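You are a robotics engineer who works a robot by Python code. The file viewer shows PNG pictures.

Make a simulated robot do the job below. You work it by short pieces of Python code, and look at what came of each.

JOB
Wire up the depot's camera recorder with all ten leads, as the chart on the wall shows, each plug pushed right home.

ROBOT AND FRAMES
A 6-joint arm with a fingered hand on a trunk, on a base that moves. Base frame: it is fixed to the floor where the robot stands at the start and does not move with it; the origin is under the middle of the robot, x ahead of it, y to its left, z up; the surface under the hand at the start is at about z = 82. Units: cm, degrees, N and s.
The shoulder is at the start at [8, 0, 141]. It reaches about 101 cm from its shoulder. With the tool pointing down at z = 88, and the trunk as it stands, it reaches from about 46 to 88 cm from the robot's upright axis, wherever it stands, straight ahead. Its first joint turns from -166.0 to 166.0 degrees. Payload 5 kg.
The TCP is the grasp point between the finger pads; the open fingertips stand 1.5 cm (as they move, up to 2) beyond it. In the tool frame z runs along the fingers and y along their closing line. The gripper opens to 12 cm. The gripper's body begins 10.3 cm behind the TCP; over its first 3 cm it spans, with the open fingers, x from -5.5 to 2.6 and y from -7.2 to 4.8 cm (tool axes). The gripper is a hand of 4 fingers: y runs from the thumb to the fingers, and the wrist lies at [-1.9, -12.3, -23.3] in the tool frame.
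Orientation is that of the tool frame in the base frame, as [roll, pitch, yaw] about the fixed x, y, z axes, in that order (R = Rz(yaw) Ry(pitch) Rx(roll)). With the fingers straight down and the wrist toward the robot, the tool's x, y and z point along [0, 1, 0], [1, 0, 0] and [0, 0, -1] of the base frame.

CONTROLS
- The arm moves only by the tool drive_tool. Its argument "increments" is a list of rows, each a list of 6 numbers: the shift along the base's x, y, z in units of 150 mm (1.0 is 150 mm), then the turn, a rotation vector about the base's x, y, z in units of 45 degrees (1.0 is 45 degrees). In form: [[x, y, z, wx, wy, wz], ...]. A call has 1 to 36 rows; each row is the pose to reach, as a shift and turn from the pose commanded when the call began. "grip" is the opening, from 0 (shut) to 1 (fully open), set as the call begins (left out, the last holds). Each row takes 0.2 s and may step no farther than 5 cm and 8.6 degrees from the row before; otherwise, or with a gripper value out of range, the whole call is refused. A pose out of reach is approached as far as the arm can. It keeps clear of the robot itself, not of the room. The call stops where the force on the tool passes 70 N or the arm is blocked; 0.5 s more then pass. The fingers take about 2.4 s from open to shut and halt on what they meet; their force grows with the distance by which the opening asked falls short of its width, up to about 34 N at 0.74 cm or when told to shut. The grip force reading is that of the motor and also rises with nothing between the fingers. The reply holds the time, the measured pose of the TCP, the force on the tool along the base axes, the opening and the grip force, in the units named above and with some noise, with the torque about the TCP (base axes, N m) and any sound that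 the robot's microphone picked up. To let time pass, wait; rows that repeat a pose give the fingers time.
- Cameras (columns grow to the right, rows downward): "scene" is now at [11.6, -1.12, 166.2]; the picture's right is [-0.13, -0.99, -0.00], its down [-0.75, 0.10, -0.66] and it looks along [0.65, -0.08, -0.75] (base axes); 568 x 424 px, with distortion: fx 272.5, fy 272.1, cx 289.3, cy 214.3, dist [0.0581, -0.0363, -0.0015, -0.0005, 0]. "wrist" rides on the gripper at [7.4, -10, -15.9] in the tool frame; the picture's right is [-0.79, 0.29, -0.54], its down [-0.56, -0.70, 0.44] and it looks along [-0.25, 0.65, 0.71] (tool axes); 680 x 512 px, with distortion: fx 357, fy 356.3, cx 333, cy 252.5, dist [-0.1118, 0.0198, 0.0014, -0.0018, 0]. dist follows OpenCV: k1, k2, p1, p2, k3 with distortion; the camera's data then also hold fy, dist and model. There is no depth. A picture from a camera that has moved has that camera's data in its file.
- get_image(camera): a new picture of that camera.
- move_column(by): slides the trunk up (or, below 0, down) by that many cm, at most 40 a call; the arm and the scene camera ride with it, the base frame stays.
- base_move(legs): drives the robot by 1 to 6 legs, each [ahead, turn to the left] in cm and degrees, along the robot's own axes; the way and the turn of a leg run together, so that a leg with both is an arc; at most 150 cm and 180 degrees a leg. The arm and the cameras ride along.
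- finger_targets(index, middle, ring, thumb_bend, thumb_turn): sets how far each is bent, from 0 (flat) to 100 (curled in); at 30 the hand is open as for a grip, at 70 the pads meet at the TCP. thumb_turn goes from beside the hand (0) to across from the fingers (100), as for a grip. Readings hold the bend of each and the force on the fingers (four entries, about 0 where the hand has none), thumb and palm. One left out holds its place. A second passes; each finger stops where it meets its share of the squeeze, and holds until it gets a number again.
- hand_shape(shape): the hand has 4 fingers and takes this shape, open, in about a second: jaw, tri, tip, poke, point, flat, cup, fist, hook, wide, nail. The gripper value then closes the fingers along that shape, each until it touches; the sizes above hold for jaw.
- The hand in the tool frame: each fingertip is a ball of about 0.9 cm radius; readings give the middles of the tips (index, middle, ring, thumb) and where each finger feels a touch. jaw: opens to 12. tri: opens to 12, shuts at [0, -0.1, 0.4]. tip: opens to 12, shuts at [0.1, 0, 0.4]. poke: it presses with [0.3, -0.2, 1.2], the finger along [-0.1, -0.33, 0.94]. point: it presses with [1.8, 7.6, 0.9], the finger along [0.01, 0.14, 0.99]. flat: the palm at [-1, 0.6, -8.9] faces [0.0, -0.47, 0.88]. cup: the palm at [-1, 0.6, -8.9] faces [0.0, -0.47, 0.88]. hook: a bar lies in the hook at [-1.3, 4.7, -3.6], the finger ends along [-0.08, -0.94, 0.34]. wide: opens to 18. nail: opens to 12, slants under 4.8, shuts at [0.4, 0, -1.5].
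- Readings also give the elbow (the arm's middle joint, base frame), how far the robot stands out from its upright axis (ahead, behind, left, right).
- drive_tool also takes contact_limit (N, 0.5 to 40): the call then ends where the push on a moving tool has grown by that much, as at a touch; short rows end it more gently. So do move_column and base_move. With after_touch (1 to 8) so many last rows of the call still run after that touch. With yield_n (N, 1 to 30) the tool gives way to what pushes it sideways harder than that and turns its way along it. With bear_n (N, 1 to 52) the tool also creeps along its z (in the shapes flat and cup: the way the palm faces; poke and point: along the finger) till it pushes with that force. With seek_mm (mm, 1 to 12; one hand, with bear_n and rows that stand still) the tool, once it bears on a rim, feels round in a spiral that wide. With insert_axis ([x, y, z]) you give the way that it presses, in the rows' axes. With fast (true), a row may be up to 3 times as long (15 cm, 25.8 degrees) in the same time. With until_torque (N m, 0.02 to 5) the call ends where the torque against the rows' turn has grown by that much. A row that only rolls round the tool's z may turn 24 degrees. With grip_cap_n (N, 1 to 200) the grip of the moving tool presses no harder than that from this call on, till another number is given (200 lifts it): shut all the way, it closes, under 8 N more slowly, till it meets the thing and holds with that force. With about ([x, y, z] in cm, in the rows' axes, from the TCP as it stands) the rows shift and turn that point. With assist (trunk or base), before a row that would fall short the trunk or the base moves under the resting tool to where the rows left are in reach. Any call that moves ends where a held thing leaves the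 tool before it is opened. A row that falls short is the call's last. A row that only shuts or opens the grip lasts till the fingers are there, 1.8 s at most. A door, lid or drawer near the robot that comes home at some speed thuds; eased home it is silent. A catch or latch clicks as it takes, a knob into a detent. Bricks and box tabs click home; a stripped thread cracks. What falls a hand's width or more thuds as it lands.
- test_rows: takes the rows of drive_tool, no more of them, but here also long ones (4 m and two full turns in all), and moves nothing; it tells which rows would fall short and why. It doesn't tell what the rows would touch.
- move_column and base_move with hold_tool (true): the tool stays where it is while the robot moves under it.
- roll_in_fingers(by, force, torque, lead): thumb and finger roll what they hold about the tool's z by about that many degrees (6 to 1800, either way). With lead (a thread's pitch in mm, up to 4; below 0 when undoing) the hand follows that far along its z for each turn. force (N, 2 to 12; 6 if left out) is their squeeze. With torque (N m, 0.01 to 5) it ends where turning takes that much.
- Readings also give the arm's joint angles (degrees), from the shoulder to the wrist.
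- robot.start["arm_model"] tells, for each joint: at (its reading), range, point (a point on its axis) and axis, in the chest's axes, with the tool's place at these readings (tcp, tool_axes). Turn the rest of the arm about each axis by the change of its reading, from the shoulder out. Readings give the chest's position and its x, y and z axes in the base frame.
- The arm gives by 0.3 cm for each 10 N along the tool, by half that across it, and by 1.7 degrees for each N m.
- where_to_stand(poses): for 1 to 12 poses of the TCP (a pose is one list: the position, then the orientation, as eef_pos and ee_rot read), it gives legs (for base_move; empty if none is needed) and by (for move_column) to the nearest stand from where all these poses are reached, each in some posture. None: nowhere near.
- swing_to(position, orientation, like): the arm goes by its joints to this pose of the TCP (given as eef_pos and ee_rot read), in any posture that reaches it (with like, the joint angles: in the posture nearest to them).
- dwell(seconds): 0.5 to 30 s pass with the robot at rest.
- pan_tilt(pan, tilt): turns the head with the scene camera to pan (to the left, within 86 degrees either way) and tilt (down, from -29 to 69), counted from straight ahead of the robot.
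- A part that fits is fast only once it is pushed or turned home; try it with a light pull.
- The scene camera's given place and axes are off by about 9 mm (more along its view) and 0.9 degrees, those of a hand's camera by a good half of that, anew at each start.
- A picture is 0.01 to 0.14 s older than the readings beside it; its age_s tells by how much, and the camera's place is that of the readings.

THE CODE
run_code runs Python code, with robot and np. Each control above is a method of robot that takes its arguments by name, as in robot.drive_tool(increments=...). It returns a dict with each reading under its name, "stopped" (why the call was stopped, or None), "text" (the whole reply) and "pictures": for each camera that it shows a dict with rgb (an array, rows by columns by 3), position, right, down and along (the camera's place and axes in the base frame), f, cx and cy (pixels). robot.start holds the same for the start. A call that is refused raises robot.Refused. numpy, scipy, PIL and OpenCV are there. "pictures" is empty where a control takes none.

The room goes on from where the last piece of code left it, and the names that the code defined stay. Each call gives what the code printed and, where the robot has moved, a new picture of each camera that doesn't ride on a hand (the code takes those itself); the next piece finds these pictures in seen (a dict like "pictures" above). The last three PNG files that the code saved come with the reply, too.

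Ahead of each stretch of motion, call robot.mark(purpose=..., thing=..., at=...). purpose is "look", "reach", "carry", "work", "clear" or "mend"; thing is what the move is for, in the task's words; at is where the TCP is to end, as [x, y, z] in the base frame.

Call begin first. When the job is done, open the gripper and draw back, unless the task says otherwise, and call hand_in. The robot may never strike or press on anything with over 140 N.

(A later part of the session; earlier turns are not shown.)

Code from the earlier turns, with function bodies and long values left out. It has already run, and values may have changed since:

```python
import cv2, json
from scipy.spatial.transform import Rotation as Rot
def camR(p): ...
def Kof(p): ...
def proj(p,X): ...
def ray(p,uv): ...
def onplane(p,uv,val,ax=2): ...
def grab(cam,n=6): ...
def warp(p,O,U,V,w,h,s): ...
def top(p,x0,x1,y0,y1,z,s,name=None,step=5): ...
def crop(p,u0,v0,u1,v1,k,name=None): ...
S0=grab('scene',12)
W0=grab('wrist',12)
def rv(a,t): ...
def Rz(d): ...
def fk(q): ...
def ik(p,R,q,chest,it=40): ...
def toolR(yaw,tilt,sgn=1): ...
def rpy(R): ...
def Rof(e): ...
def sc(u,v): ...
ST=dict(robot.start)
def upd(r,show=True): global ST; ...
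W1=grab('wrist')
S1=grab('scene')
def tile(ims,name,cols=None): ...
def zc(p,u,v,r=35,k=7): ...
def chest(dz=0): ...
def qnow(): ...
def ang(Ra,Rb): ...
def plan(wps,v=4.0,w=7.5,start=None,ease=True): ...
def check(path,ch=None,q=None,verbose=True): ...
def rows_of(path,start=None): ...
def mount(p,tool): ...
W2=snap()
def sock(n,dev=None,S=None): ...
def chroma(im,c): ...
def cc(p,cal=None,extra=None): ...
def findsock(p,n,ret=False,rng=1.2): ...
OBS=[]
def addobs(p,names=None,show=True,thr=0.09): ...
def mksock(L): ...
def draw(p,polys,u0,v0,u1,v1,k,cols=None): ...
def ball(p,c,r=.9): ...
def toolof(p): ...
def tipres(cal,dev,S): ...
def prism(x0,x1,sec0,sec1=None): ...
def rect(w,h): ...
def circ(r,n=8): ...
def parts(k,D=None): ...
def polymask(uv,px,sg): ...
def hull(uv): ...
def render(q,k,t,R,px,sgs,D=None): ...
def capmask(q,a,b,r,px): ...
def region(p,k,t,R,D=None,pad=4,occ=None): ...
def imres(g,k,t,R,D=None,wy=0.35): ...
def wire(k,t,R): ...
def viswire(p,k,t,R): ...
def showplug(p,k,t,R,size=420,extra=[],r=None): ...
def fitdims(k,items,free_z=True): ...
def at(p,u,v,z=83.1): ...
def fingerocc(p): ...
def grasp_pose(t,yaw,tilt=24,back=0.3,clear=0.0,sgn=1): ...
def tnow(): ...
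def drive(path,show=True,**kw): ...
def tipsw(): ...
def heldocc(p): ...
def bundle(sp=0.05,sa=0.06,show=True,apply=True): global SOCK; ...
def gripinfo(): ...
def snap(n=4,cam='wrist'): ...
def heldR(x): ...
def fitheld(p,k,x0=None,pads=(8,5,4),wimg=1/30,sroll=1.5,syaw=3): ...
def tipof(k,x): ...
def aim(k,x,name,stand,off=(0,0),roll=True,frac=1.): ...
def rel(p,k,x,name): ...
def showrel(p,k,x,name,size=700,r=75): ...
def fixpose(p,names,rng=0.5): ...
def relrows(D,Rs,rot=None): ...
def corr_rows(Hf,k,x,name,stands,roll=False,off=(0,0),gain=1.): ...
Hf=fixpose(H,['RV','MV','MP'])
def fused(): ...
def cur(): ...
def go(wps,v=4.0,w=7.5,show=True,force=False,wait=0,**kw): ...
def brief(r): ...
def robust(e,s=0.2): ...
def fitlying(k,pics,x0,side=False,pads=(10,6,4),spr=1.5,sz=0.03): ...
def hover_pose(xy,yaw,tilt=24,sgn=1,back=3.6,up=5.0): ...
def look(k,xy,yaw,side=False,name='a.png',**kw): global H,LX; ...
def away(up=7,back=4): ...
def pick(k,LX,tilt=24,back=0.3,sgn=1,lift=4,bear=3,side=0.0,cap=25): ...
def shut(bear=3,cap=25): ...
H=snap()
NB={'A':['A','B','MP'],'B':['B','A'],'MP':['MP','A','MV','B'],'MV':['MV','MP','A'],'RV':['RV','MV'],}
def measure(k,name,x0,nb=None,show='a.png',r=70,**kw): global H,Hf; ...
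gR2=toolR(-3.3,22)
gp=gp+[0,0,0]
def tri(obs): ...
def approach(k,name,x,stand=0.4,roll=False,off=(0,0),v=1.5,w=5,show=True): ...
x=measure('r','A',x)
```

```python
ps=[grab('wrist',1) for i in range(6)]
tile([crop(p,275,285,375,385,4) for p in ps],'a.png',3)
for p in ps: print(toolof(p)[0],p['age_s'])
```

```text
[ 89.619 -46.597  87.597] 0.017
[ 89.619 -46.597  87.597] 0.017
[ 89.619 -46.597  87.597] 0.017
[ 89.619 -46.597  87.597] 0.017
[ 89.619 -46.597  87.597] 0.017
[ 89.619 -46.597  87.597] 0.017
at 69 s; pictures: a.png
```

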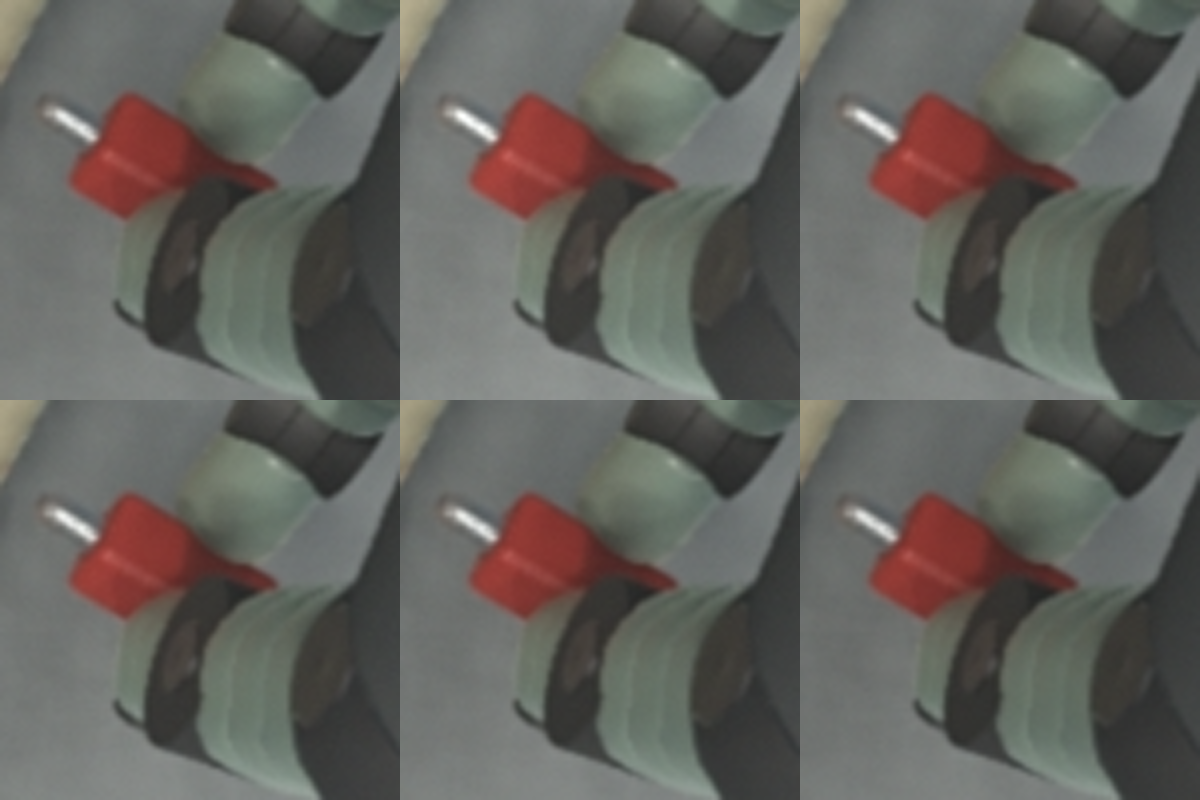

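```python
_snap2=snap
def snap(n=1,cam='wrist'):
    if cam=='wrist' and n==1:
        ps=[grab('wrist',1) for i in range(3)]; p=_snap2(1,cam)
        same=[q['rgb'].astype(np.float32) for q in ps if np.abs(cv2.blur(q['rgb'].astype(np.float32)-p['rgb'],(3,3))[250:400,260:420]).max()<16]
        p['rgb']=np.clip(np.mean(same+[p['rgb']],0)+.5,0,255).astype(np.uint8); p['same']=len(same)
        if len(same)<3: print('moving? same',len(same))
        return p
    return _snap2(n,cam)
x=measure('r','A',x,r=50,syaw=6)
```

```text
fix [] [0. 0. 0. 0. 0. 0.] cam-eef [-0.091 -0.047 -0.033]
held [ 0.4   -0.098  1.286 -6.207 -3.317 -0.115] dims [2.6  1.21 1.22 0.95] rms 6.4 | tip rel [-1.014 -0.184  0.09 ] ang [ 0.042 -3.316 -1.084]
at 69 s; pictures: a.png
```

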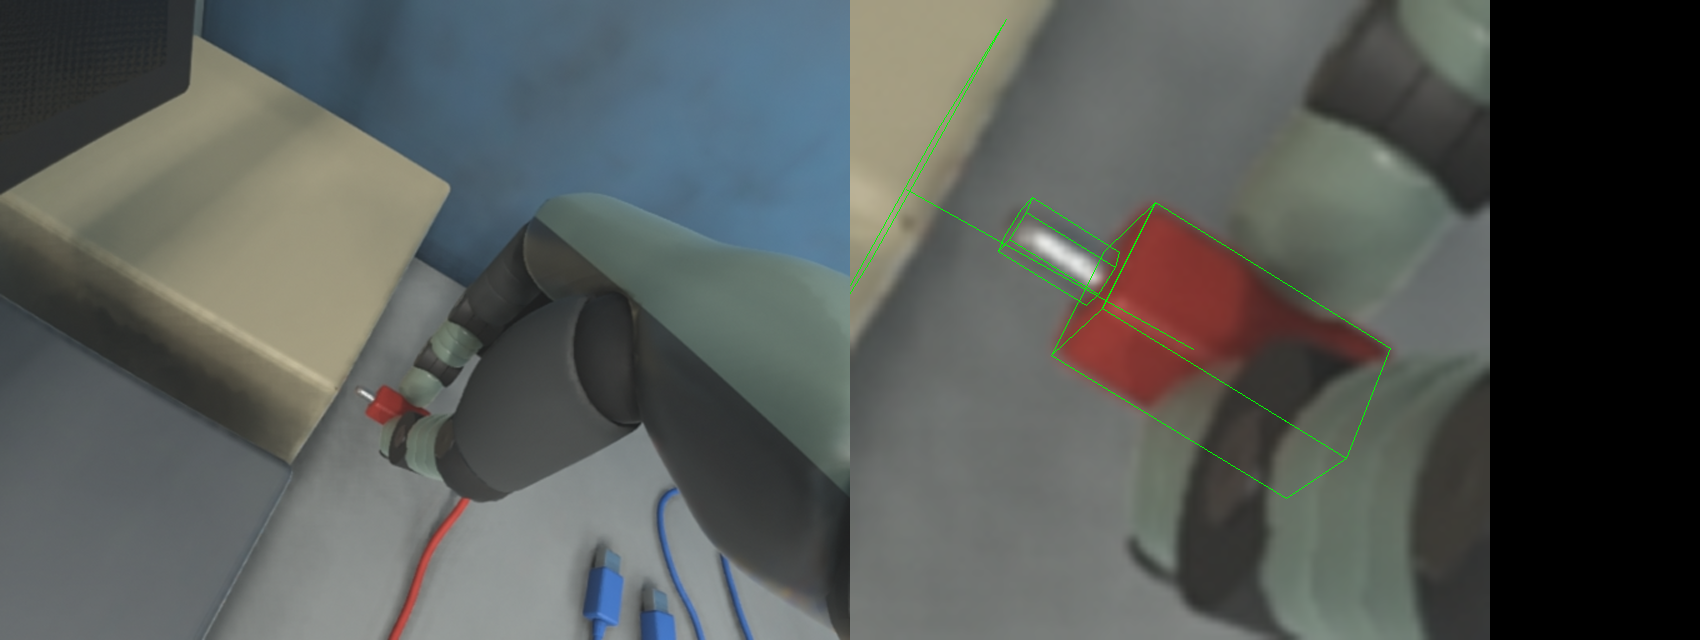

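```python
def axis(name): return [float(v) for v in sock(name)[1][:,0]]
def seek(name,bear=16,mm=4):
    return upd(robot.drive_tool(increments=[[0]*6]*4,bear_n=bear,seek_mm=mm,insert_axis=axis(name)))
robot.mark(purpose='work',thing='red power lead, plug into SUPPLY A',at=[91.7,-46.5,87.6])
c,Rs=sock('A')
upd(robot.drive_tool(increments=relrows([[.45,.1,-.06],[.75,.1,-.06]],Rs)))
p0=fused(); r=seek('A'); print(fused()-p0)
H=snap(); crop(H,200,180,460,420,4,'a.png')
```

```text
t 70.1 pos [90.38, -46.38, 87.31] rot [-180.0, -9.6, -1.1] F [0.0, 0.9, -0.5] w 0.79 gf 11.6 | touch [[0.19, 0.53, 0.33], None, None, [0.06, -0.72, 0.38]]
t 88.9 pos [91.41, -46.61, 87.54] rot [180.0, -9.1, -1.6] F [-3.8, -0.2, -0.9] w 0.74 gf 25.0 | mean force [-7.61, -0.74, 0.38] | touch [[0.32, 0.61, 0.37], None, None, [0.08, -0.71, 0.43]] | heard snap | the tool went since the first touch [0.56, -0.03, 0.1] | out of reach, approached as far as the arm can row 4 (row 4: the arm is stretched; short by 0.0 cm and 0.0 degrees)
[ 0.978 -0.177  0.11 ]
at 89 s; pictures: scene, a.png
```

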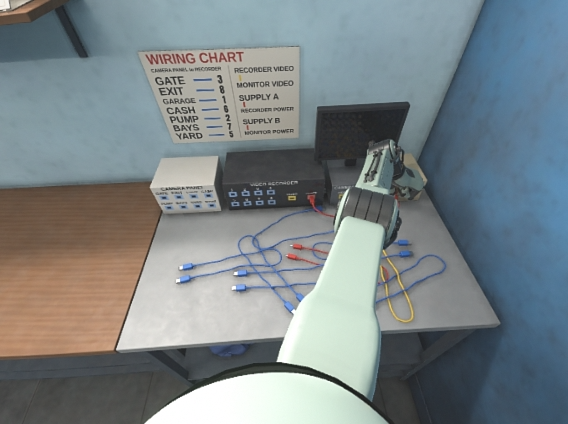

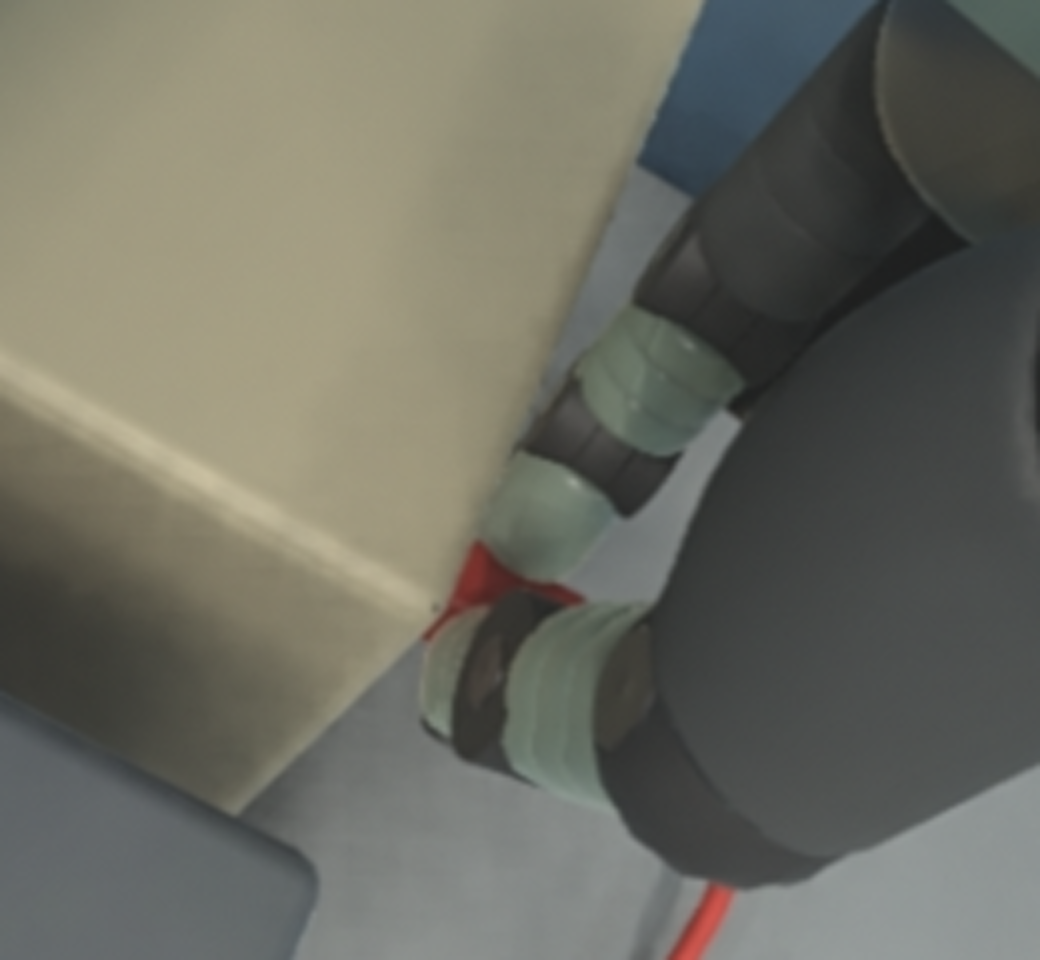

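```python
print(ST['joint angles'])
def lean(deg,n=5):
    t,R=cur(); G=R@gripinfo(); ax_=R[:,1]
    return upd(robot.drive_tool(increments=[[0,0,0]+[float(v) for v in ax_*deg*(i+1)/n/45] for i in range(n)],about=[float(v) for v in G]))
t,R=cur(); print(rpy(Rot.from_rotvec(np.radians(R[:,1]*8)).as_matrix()@R))
assert rpy(Rot.from_rotvec(np.radians(R[:,1]*8)).as_matrix()@R)[1]<-15
def pinch(): t,R=cur(); return t+R@np.array([0.15,-.06,.4])
g0=pinch(); lean(8); print(pinch()-g0,ST['joint angles'])
def press(name,f=14,n=6): return upd(robot.drive_tool(increments=[[0]*6]*n,bear_n=f,insert_axis=axis(name)))
def tug(name,f=3,n=7): return upd(robot.drive_tool(increments=[[0]*6]*n,bear_n=f,insert_axis=[-v for v in axis(name)]))
press('A'); print(pinch()-g0); Ha=snap()
tug('A'); print(pinch()-g0); Hb=snap()
tile([crop(Ha,270,265,390,385,6),crop(Hb,270,265,390,385,6)],'a.png')
```

```text
[28.3, 66.2, 0.0, 15.2, -33.6, -60.3, 77.7]
[-179.94   -17.046   -1.626]
t 90.2 pos [91.4, -46.66, 87.25] rot [179.8, -16.5, -1.5] F [-3.6, -1.1, -1.3] w 0.73 gf 24.4 | touch [[0.32, 0.57, 0.38], None, None, [0.14, -0.69, 0.28]]
[ 0.012 -0.079 -0.156] [29.4, 53.5, 0.0, 40.0, -28.3, -64.2, 73.4]
t 91.6 pos [91.71, -46.75, 87.51] rot [-179.9, -16.4, -1.8] F [-14.2, 1.8, 0.8] w 0.75 gf 25.3 | mean force [-9.89, 0.38, -0.18] | touch [[0.26, 0.44, 0.39], None, None, [0.0, -0.73, 0.34]]
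[ 0.305 -0.194 -0.046]
moving? same 1
t 93.5 pos [91.3, -46.5, 87.26] rot [179.9, -17.0, -1.5] F [4.7, -0.7, -3.1] w 0.74 gf 25.2 | mean force [2.02, -0.89, -1.88] | touch [[0.38, 0.43, 0.52], None, None, [0.26, -0.8, 0.32]]
[-0.058  0.066 -0.195]
moving? same 2
at 94 s; pictures: scene, a.png
```

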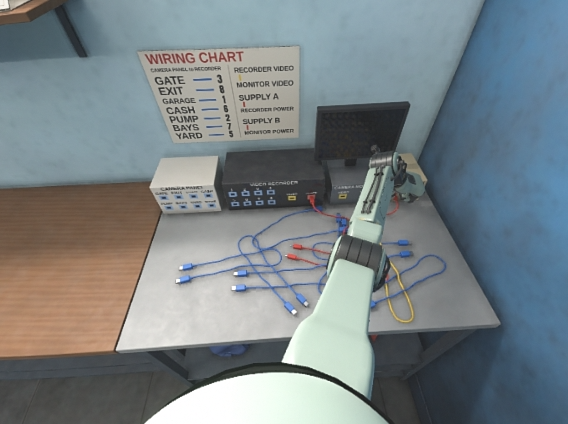

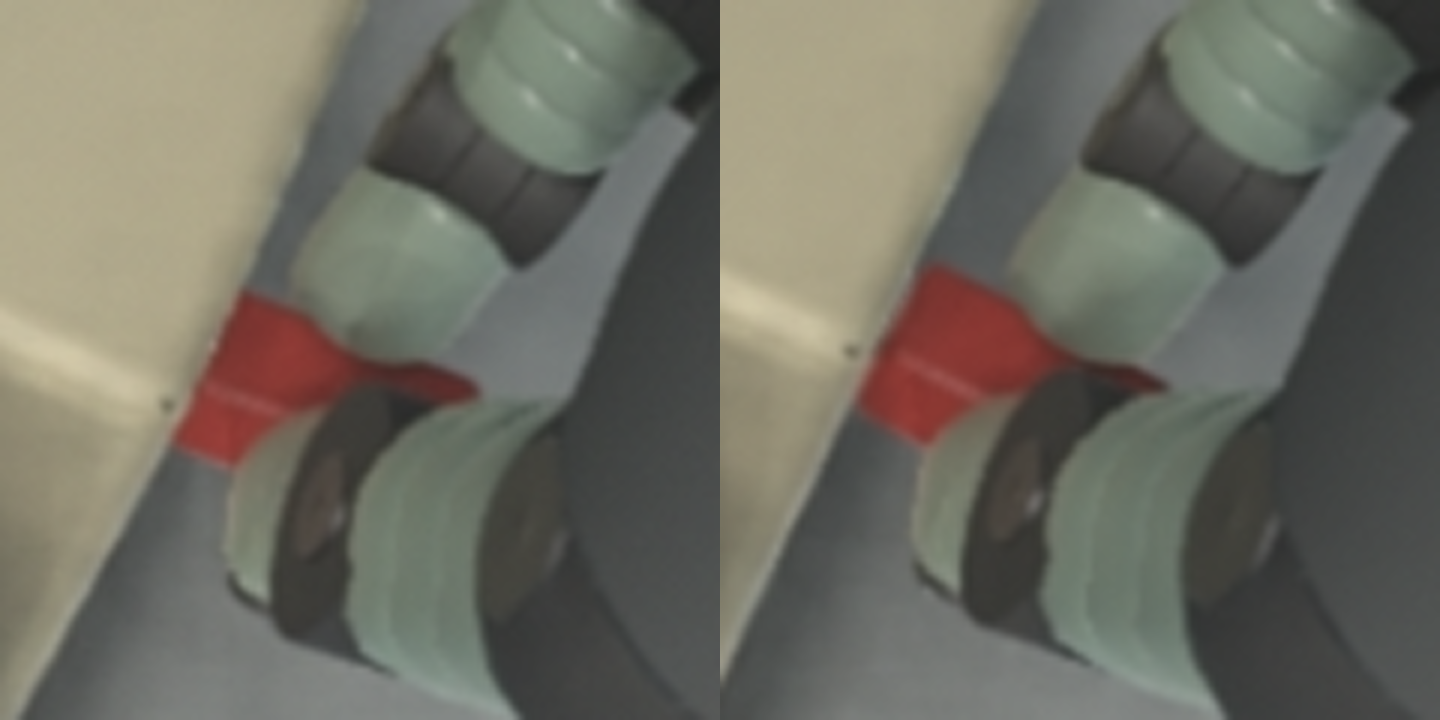

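```python
robot.mark(purpose='clear',thing='red power lead, plug in SUPPLY A',at=[80,-42,97])
go(away()+[([80,-42,97],toolR(15,24))],wait=2,grip=0.21)
S=snap(8,'scene'); top(cc(S),45,102,-65,42,82.6,13,'b.png')
H=snap(); crop(H,0,0,680,512,2,'a.png')
```

```text
check: n 8 err 0.01 elbow zmin 99.5 jump 12 qmin [ 29.  32.  43. -28. -86.  44.] qmax [ 38.  52.  96.  -6. -65.  73.] end [ 38.  32.  96.  -6. -86.  44.]
t 97.0 pos [79.81, -41.82, 97.27] rot [179.9, -24.0, 14.7] F [0.2, -0.5, -0.4] w 2.6 gf 0.0
at 97 s; pictures: scene, b.png, a.png
```

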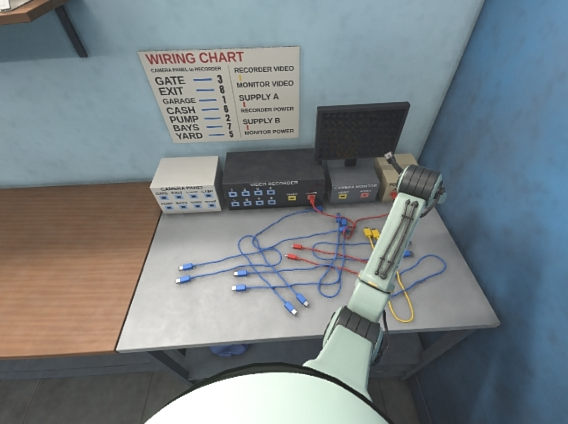

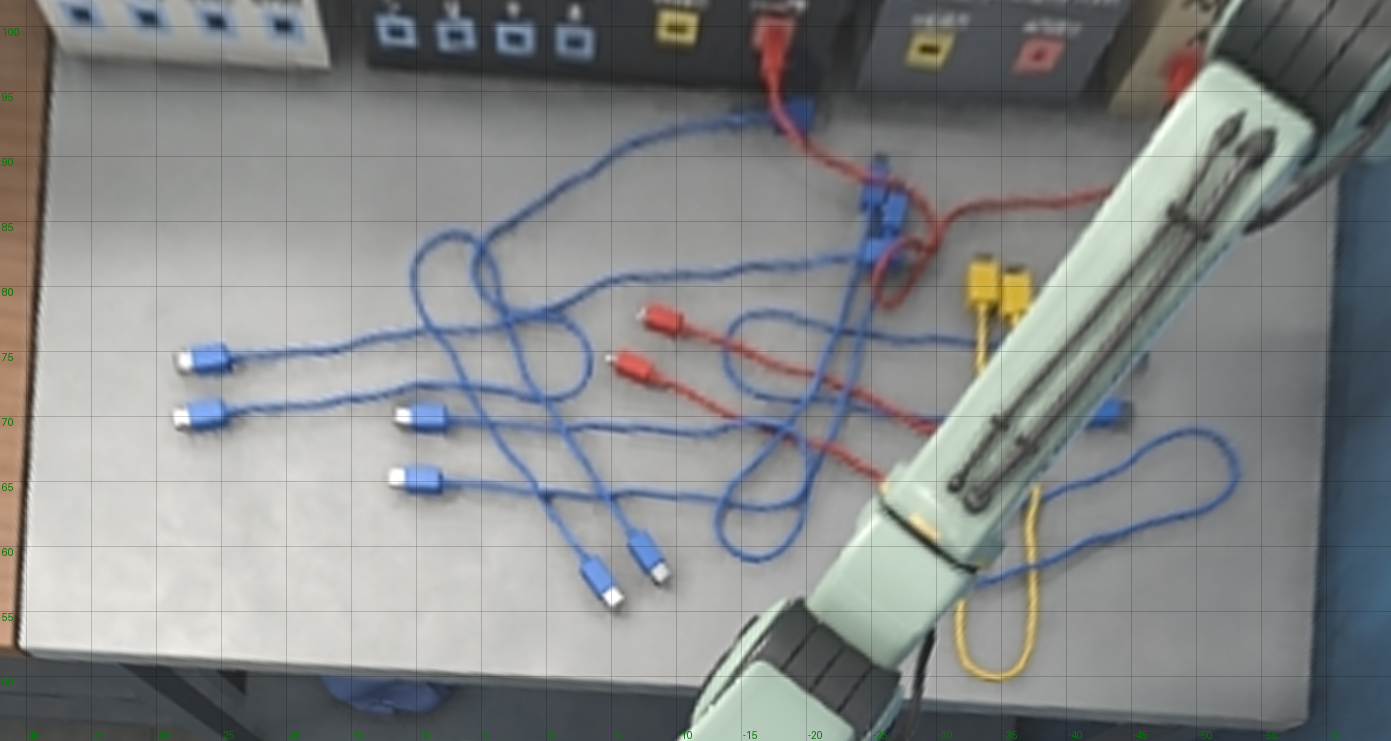

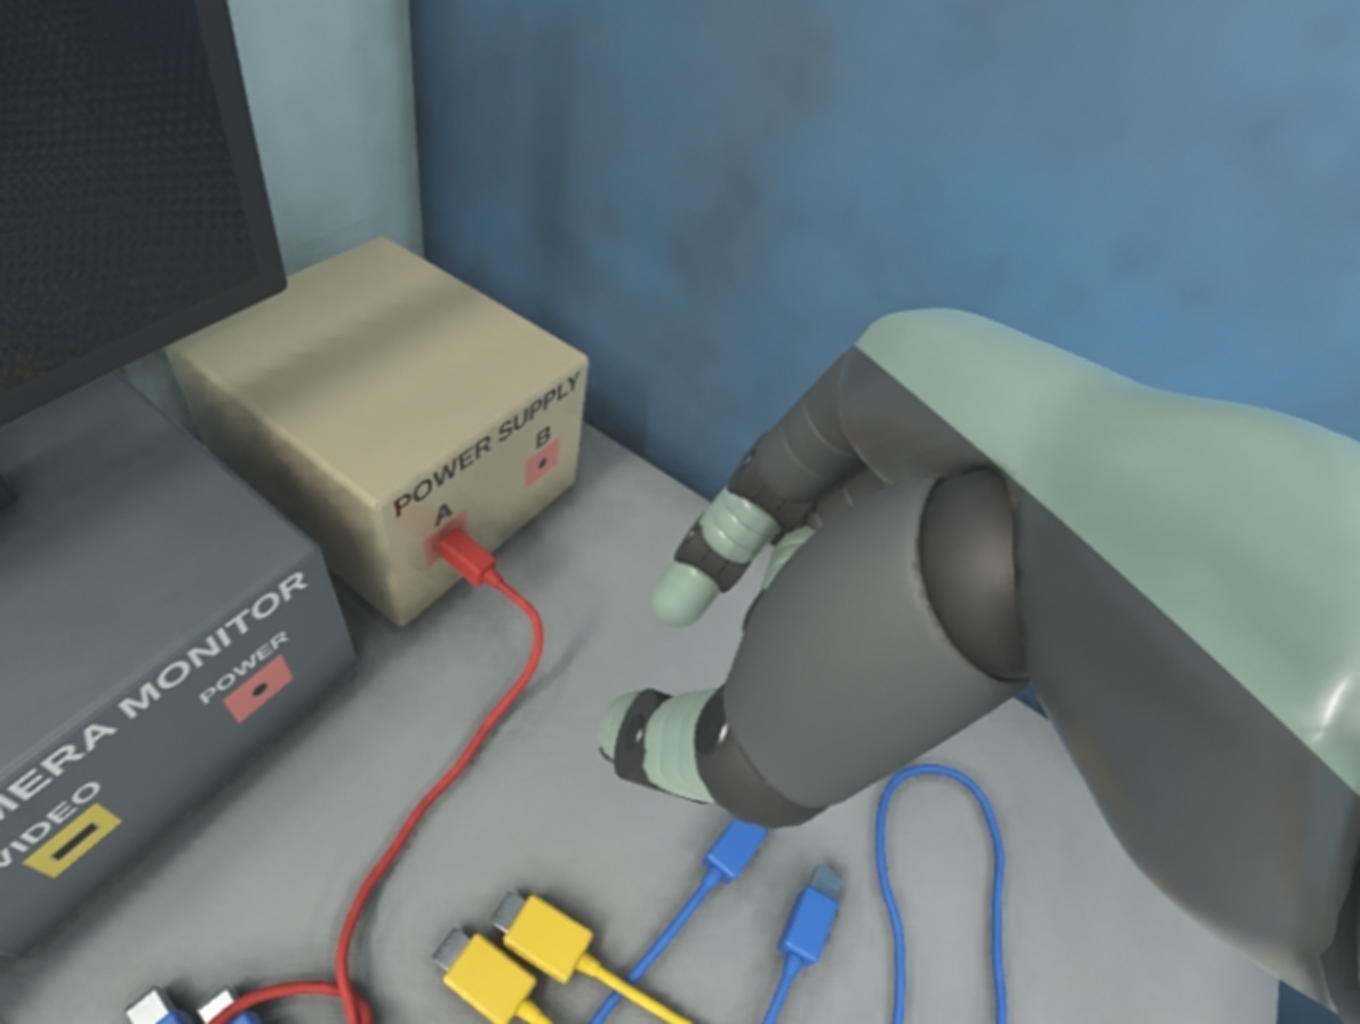

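```python
addobs(H)
robot.mark(purpose='reach',thing='blue leads bunched before the monitor',at=[86,-42,97])
t0=ST['time_s']; upd(robot.dwell(seconds=0.5),False) if False else None
r=upd(robot.base_move(legs=[[6,0]])); print(r['time_s']-t0,r['robot x, y, heading'],r['stands out'],r['chest position'])
```

```text
wrist MV(-0.13 0.18|2.72 2.22|0.04) MP(-0.10 0.19|2.74 2.24|0.03) B(-0.08 0.25|2.73 2.19|0.04)
t 98.4 pos [85.84, -42.01, 97.11] rot [-179.8, -23.9, 14.6] F [0.5, 0.0, 0.7] w 2.6 gf 0.1
1.4000000000000057 [21.05, -0.32, -0.4] [67.1, 29.6, 33.8, 48.3] [21.25, 0.06, 131.97]
at 98 s; pictures: scene
```

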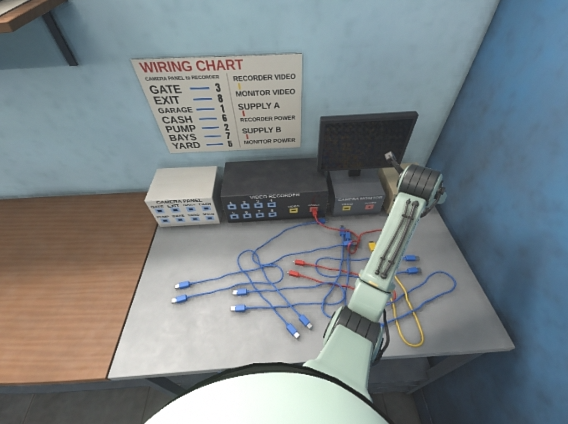

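```python
for dz in (0,5,10):
    hp,hR=hover_pose([82.5,-26],-88); gp,gR=grasp_pose(np.array([82.5,-26,0]),-88)
    check(plan([([76,-24,96],toolR(-20,24)),(hp,hR),(gp,gR)]),chest(dz))
go([([76,-23,95],toolR(-25,24))])
H=snap(); addobs(H); crop(H,0,0,680,512,2,'a.png')
S=snap(8,'scene'); addobs(S)
```

```text
check: n 18 err 10.54 elbow zmin 94.0 jump 11 qmin [   6.   16.   44.  -54. -115.   46.] qmax [ 36.  47. 122.  -9. -88. 165.] end [  12.   47.   44.  -33. -115.  165.]
check: n 18 err 6.89 elbow zmin 97.9 jump 11 qmin [   6.   12.   28.  -50. -115.   48.] qmax [ 36.  51. 118.  -9. -81. 171.] end [  12.   51.   28.  -30. -111.  171.]
check: n 18 err 3.08 elbow zmin 102.3 jump 30 qmin [   6.    8.    3.  -47. -115.   49.] qmax [ 36.  60. 113.  -9. -74. 172.] end [ 12.  59.   3. -27. -96. 172.]
check: n 7 err 0.00 elbow zmin 94.2 jump 7 qmin [   9.   17.  100.  -47. -114.   48.] qmax [ 36.  30. 118. -10. -88.  85.] end [   9.   17.  118.  -47. -114.   85.]
t 100.3 pos [75.85, -22.83, 95.19] rot [179.7, -24.3, -24.8] F [-0.7, -0.2, 0.2] w 2.6 gf 0.0
wrist MV(0.17 0.16|2.74 2.24|0.04) MP(0.25 0.21|2.77 2.25|0.04) B(0.48 0.33|2.77 2.21|0.06)
scene GATE(-0.01 0.03|2.63 2.20|0.03) EXIT(-0.02 0.02|2.64 2.26|0.03) GARAGE(-0.02 0.04|2.73 2.14|0.03) CASH(-0.04 -0.04|2.70 2.07|0.03) PUMP(0.01 0.04|2.67 2.21|0.03) BAYS(0.03 0.06|2.69 2.18|0.02) YARD(0.00 0.05|2.74 2.07|0.02) SPARE(-0.02 -0.02|2.69 2.09|0.02) 1(-0.00 -0.01|2.58 2.28|0.02) 2(0.02 0.04|2.60 2.29|0.01) 3(0.03 0.06|2.69 2.25|0.03) 5(0.01 -0.09|2.72 2.17|0.03) 6(0.02 -0.04|2.69 2.23|0.02) 7(0.00 0.04|2.72 2.17|0.02) 8(-0.30 0.17|2.56 2.54|0.04) MV(0.04 -0.06|2.70 2.14|0.03) MP(0.05 -0.01|2.70 2.19|0.02) B(0.07 0.03|2.71 2.11|0.05)
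at 100 s; pictures: scene, a.png
```

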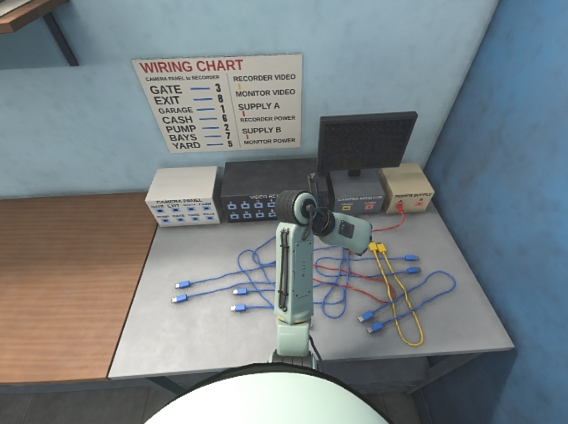

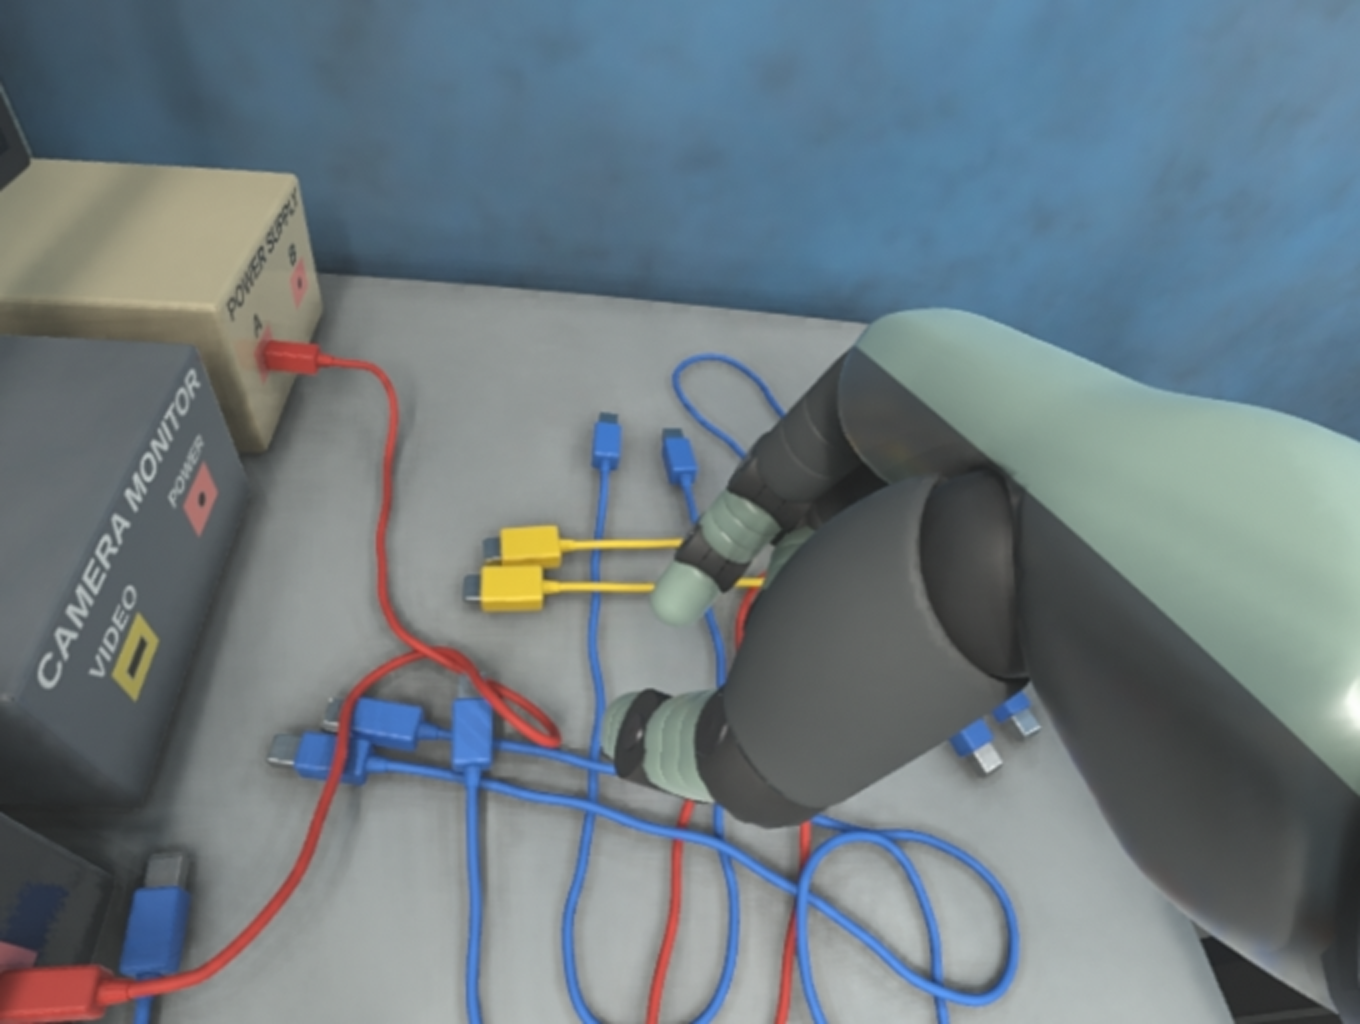

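```python
OBS[:]=[o for o in OBS if not(o[0] is S and o[1]=='8')]
Hf=fixpose(H,['MV','MP','B'])
top(cc(Hf),72,97,-42,-12,83.2,40,'a.png',2)
for xy,yaw in (([87.8,-24.3],-12),([85.6,-26.2],-12),([82.5,-25.5],-92),([93,-19],-95)):
    print(fitlying('b',[Hf],[*xy,yaw],sz=.3,spr=8,pads=(6,4))[0])
ity=[([Hf],[80.3,-33.6,-2]),([Hf],[79.6,-36,-2])]
for yw in (-50,-60,-70):
  for dz in (0,6):
    hp,hR=hover_pose([82.5,-26],yw); gp,gR=grasp_pose(np.array([82.5,-26,0]),yw); print(yw,dz,end=' ')
    check(plan([(hp,hR),(gp,gR)]),chest(dz))
```

```text
fix ['MV', 'MP', 'B'] [ 0.005 -0.003  0.003 -0.014 -0.002  0.022] cam-eef [-0.143 -0.158 -0.011]
[ 87.542 -25.16  -11.52   -0.062   1.624  -4.258]
[ 85.364 -26.638 -12.902  -0.175   2.11    0.285]
[ 81.907 -25.078 -94.72    0.144  10.866   3.841]
[ 92.911 -18.891 -87.926   0.145  -0.717   2.47 ]
-50 0 check: n 6 err 2.18 elbow zmin 94.5 jump 10 qmin [   6.   18.   79.  -50. -115.   89.] qmax [   9.   28.  115.  -46. -111.  124.] end [   9.   28.   79.  -46. -111.  124.]
-50 6 check: n 6 err 0.01 elbow zmin 99.3 jump 12 qmin [   6.   14.   71.  -47. -113.   97.] qmax [   9.   27.  110.  -43. -104.  130.] end [   9.   27.   71.  -43. -104.  130.]
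-60 0 check: n 8 err 4.96 elbow zmin 94.5 jump 9 qmin [   6.   18.   71.  -52. -115.   88.] qmax [   9.   32.  116.  -44. -115.  133.] end [   9.   32.   71.  -44. -115.  133.]
-60 6 check: n 8 err 1.40 elbow zmin 99.3 jump 11 qmin [   6.   14.   62.  -48. -115.   96.] qmax [   9.   32.  111.  -42. -108.  140.] end [   9.   32.   62.  -42. -108.  140.]
-70 0 check: n 9 err 7.47 elbow zmin 94.6 jump 10 qmin [   5.   19.   63.  -53. -115.   89.] qmax [  10.   37.  116.  -42. -115.  144.] end [  10.   37.   63.  -42. -115.  144.]
-70 6 check: n 9 err 3.68 elbow zmin 99.3 jump 11 qmin [   6.   14.   52.  -49. -115.   96.] qmax [  10.   38.  111.  -38. -109.  151.] end [  10.   38.   52.  -38. -111.  151.]
at 100 s; pictures: a.png
```

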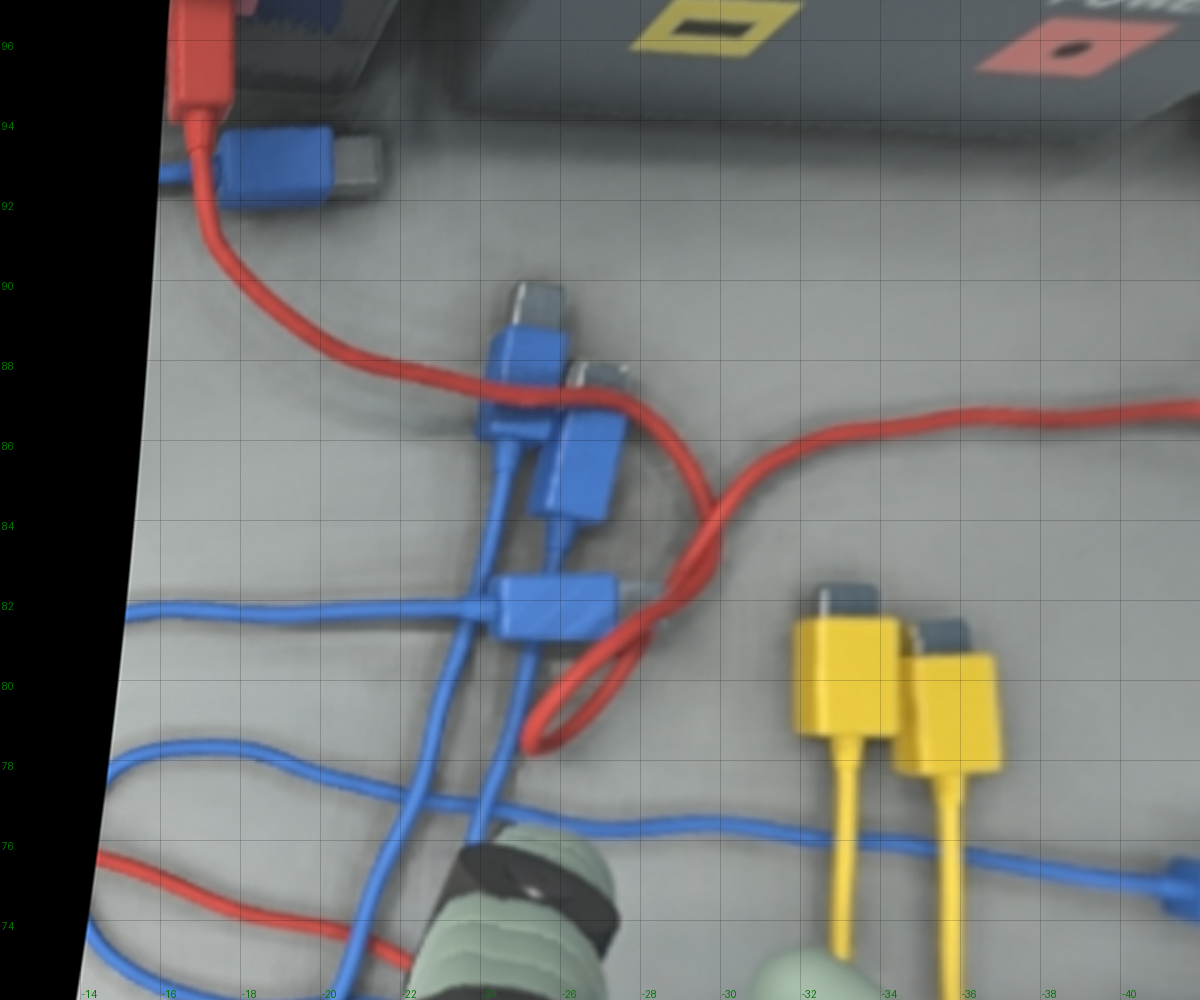

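```python
def feas(xy,yw,tilt,dz,q0=None,up=5,back=2.5,sgn=1):
    gp,gR=grasp_pose(np.array([xy[0],xy[1],0]),yw,tilt,sgn=sgn); hp=gp-back*Rz(yw)[:,0]+[0,0,up]
    q=qnow() if q0 is None else q0
    q1,e1,el1,_=ik(hp,gR,q,chest(dz),100); q2,e2,el2,_=ik(gp,gR,q1,chest(dz),100)
    return e1,e2,q1,q2,el2
for yw in (-65,-72,-80):
  for tilt in (16,24):
    for dz in (6,9,12):
        e1,e2,q1,q2,el=feas([81.9,-25],yw,tilt,dz); print(yw,tilt,dz,'%.1f %.1f'%(e1,e2),q1.round(0),q2.round(0))
```

```text
-65 16 6 4.6 0.0 [   9.   34.   69.  -38. -115.  136.] [  11.   36.   56.  -35. -113.  141.]
-65 16 9 2.2 0.0 [   9.   34.   65.  -36. -115.  139.] [  11.   37.   50.  -34. -109.  144.]
-65 16 12 0.0 0.0 [   9.   34.   59.  -35. -115.  142.] [  11.   39.   42.  -33. -103.  148.]
-65 24 6 2.8 0.0 [   6.   31.   72.  -43. -115.  140.] [   8.   33.   60.  -40. -111.  146.]
-65 24 9 0.7 0.0 [   6.   31.   67.  -41. -115.  144.] [   8.   34.   53.  -39. -107.  149.]
-65 24 12 0.0 0.0 [   6.   31.   62.  -40. -112.  147.] [   8.   35.   46.  -38. -102.  153.]
-72 16 6 5.6 0.0 [   9.   38.   63.  -35. -115.  144.] [  11.   40.   50.  -32. -114.  149.]
-72 16 9 3.1 0.0 [   9.   37.   58.  -33. -115.  147.] [  11.   41.   42.  -31. -109.  152.]
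-72 16 12 0.4 0.0 [   9.   38.   52.  -32. -115.  150.] [  11.   44.   31.  -30. -102.  156.]
-72 24 6 4.1 0.0 [   7.   35.   65.  -40. -115.  148.] [   9.   37.   53.  -38. -113.  153.]
-72 24 9 1.8 0.0 [   7.   35.   60.  -39. -115.  151.] [   9.   38.   45.  -36. -108.  157.]
-72 24 12 0.0 0.0 [   7.   35.   55.  -37. -114.  155.] [   9.   41.   35.  -35. -102.  162.]
-80 16 6 6.2 0.0 [  10.   42.   56.  -31. -115.  153.] [  12.   45.   41.  -28. -114.  158.]
-80 16 9 3.3 0.0 [  10.   42.   50.  -29. -115.  156.] [  12.   47.   30.  -27. -107.  162.]
-80 16 12 0.2 0.5 [  10.   43.   43.  -27. -115.  160.] [ 12.  52.  17. -26. -99. 166.]
-80 24 6 5.0 0.0 [   8.   40.   57.  -36. -115.  157.] [  10.   42.   43.  -34. -113.  162.]
-80 24 9 2.4 0.0 [   8.   40.   51.  -34. -115.  161.] [  10.   45.   33.  -32. -107.  167.]
-80 24 12 0.0 1.0 [   8.   41.   44.  -33. -114.  164.] [ 10.  51.  15. -31. -97. 172.]
at 100 s; pictures: none, as the robot has not moved
```

```python
robot.mark(purpose='mend',thing='blue lead 1, plug stuck against the recorder',at=[93.6,-10,83.7])
go([([90,-9.5,90],toolR(-3,24))],grip=0.06)
H=snap(); Hf=fixpose(H,['RV','MV']); top(cc(Hf),78,98,-26,2,82.3,36,'a.png',2); crop(H,0,0,680,512,1.3,'b.png'); print(ST['fingertips'])
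```

```text
check: n 7 err 0.00 elbow zmin 94.2 jump 4 qmin [  -4.   17.   99.  -47. -113.   86.] qmax [   8.   23.  117.  -40. -100.   90.] end [  -4.   23.   99.  -40. -100.   90.]
t 102.2 pos [90.0, -9.21, 90.1] rot [-179.8, -23.8, -3.0] F [0.5, 0.7, 0.4] w 0.82 gf 0.0
fix ['RV'] [ 0.046  0.034 -0.007  0.003 -0.003  0.005] cam-eef [-0.054 -0.104 -0.013]
[[0.2, 1.32, 0.49], [-1.22, -0.54, -5.56], [-3.25, -0.94, -6.58], [-0.02, -1.44, 0.44]]
at 102 s; pictures: scene, a.png, b.png
```

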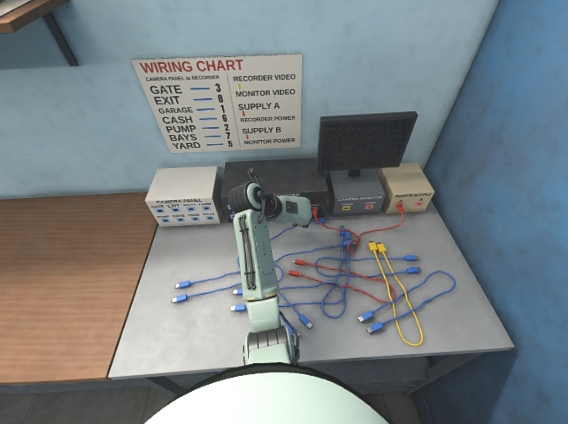

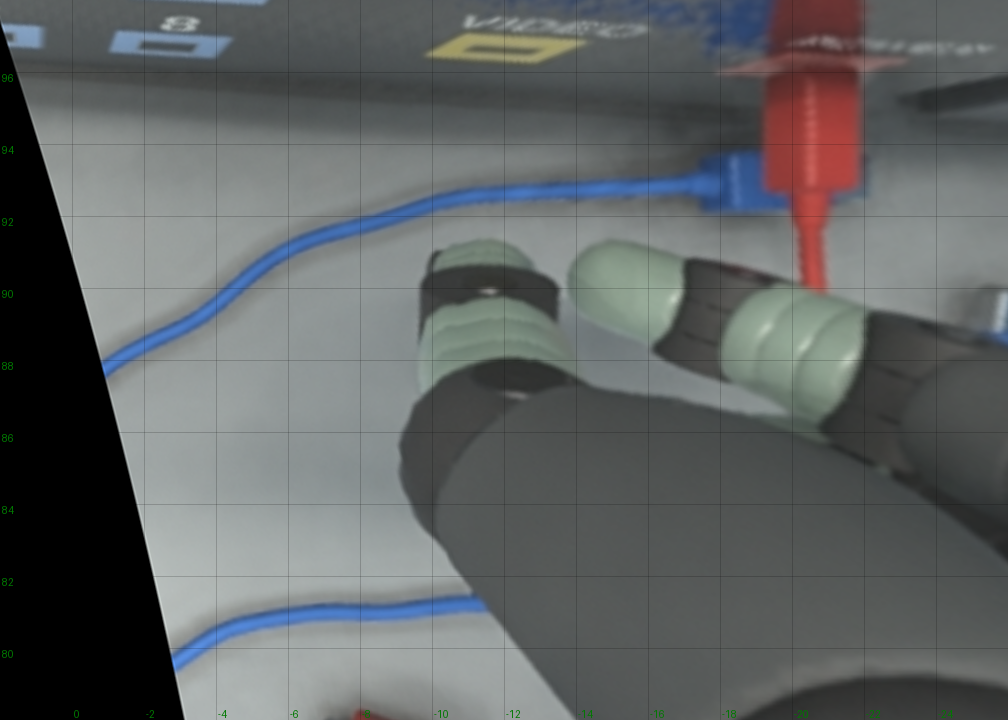

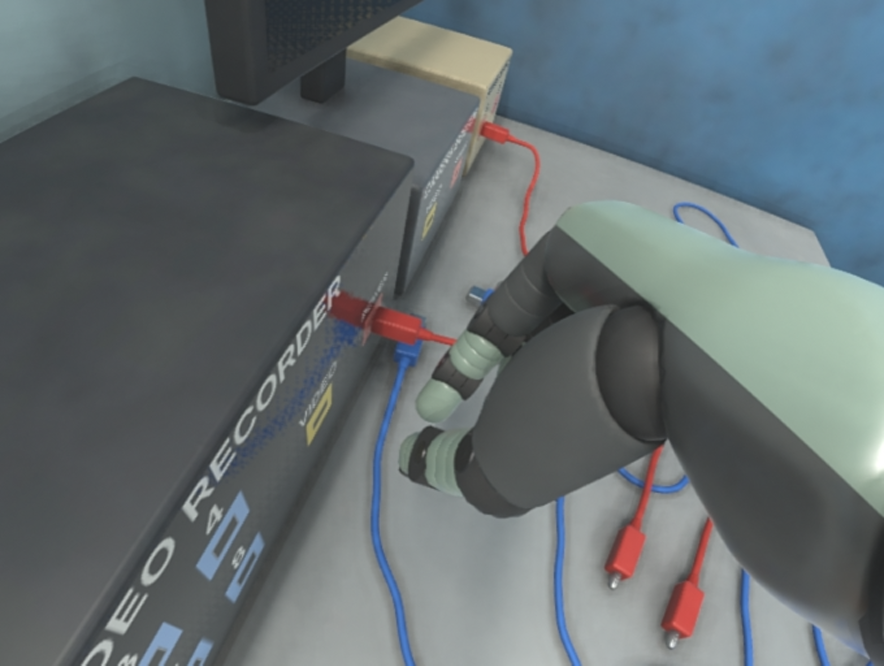

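```python
def touchdown(xy,R,z=83.66,via=2.2,lim=2.5,v=1.6):
    st=cur(); gp=np.array([xy[0],xy[1],z])
    path=plan([(gp+[0,0,via],R),(gp+[0,0,.5],R)],v=v,w=6,start=st,ease=False); assert check(path,verbose=False)[0]<.3
    path+=[(gp+[0,0,.5-.12*i],R) for i in range(1,10)]
    r=upd(robot.drive_tool(increments=[[float(v) for v in row] for row in rows_of(path,st)],contact_limit=lim)); print('off',cur()[0]-gp); return r
def slide(vec,step=0.8,bear=2.0,**kw):
    vec=np.array(vec,float); n=int(np.ceil(np.linalg.norm(vec)/step))
    return upd(robot.drive_tool(increments=[[float(v) for v in np.r_[vec*(i+1)/n/15,0,0,0]] for i in range(n)],bear_n=bear,insert_axis=[0,0,-1],**kw))
touchdown([93.55,-10.2],toolR(-3,24))
assert abs(cur()[0][2]-83.66)<.3
slide([-9,1.5,0])
H=snap(); Hf=fixpose(H,['RV','MV']); top(cc(Hf),76,98,-32,2,82.6,30,'a.png',2)
```

```text
t 107.2 pos [93.71, -10.36, 83.64] rot [-179.7, -23.9, -3.0] F [0.7, -0.7, 0.2] w 0.82 gf 0.0 | touch [None, None, None, [-0.64, -1.57, 1.39]] | STOP stopped in row 12: the force on the tool changed by as much as was asked; the commanded po
off [ 0.158 -0.228 -0.044]
t 110.1 pos [84.69, -9.04, 83.5] rot [179.8, -24.3, -2.9] F [1.0, -1.1, 3.0] w 0.73 gf 0.0
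fix ['RV', 'MV'] [ 0.047  0.053 -0.005 -0.009  0.006  0.019] cam-eef [ 0.062 -0.115  0.09 ]
at 110 s; pictures: scene, a.png
```

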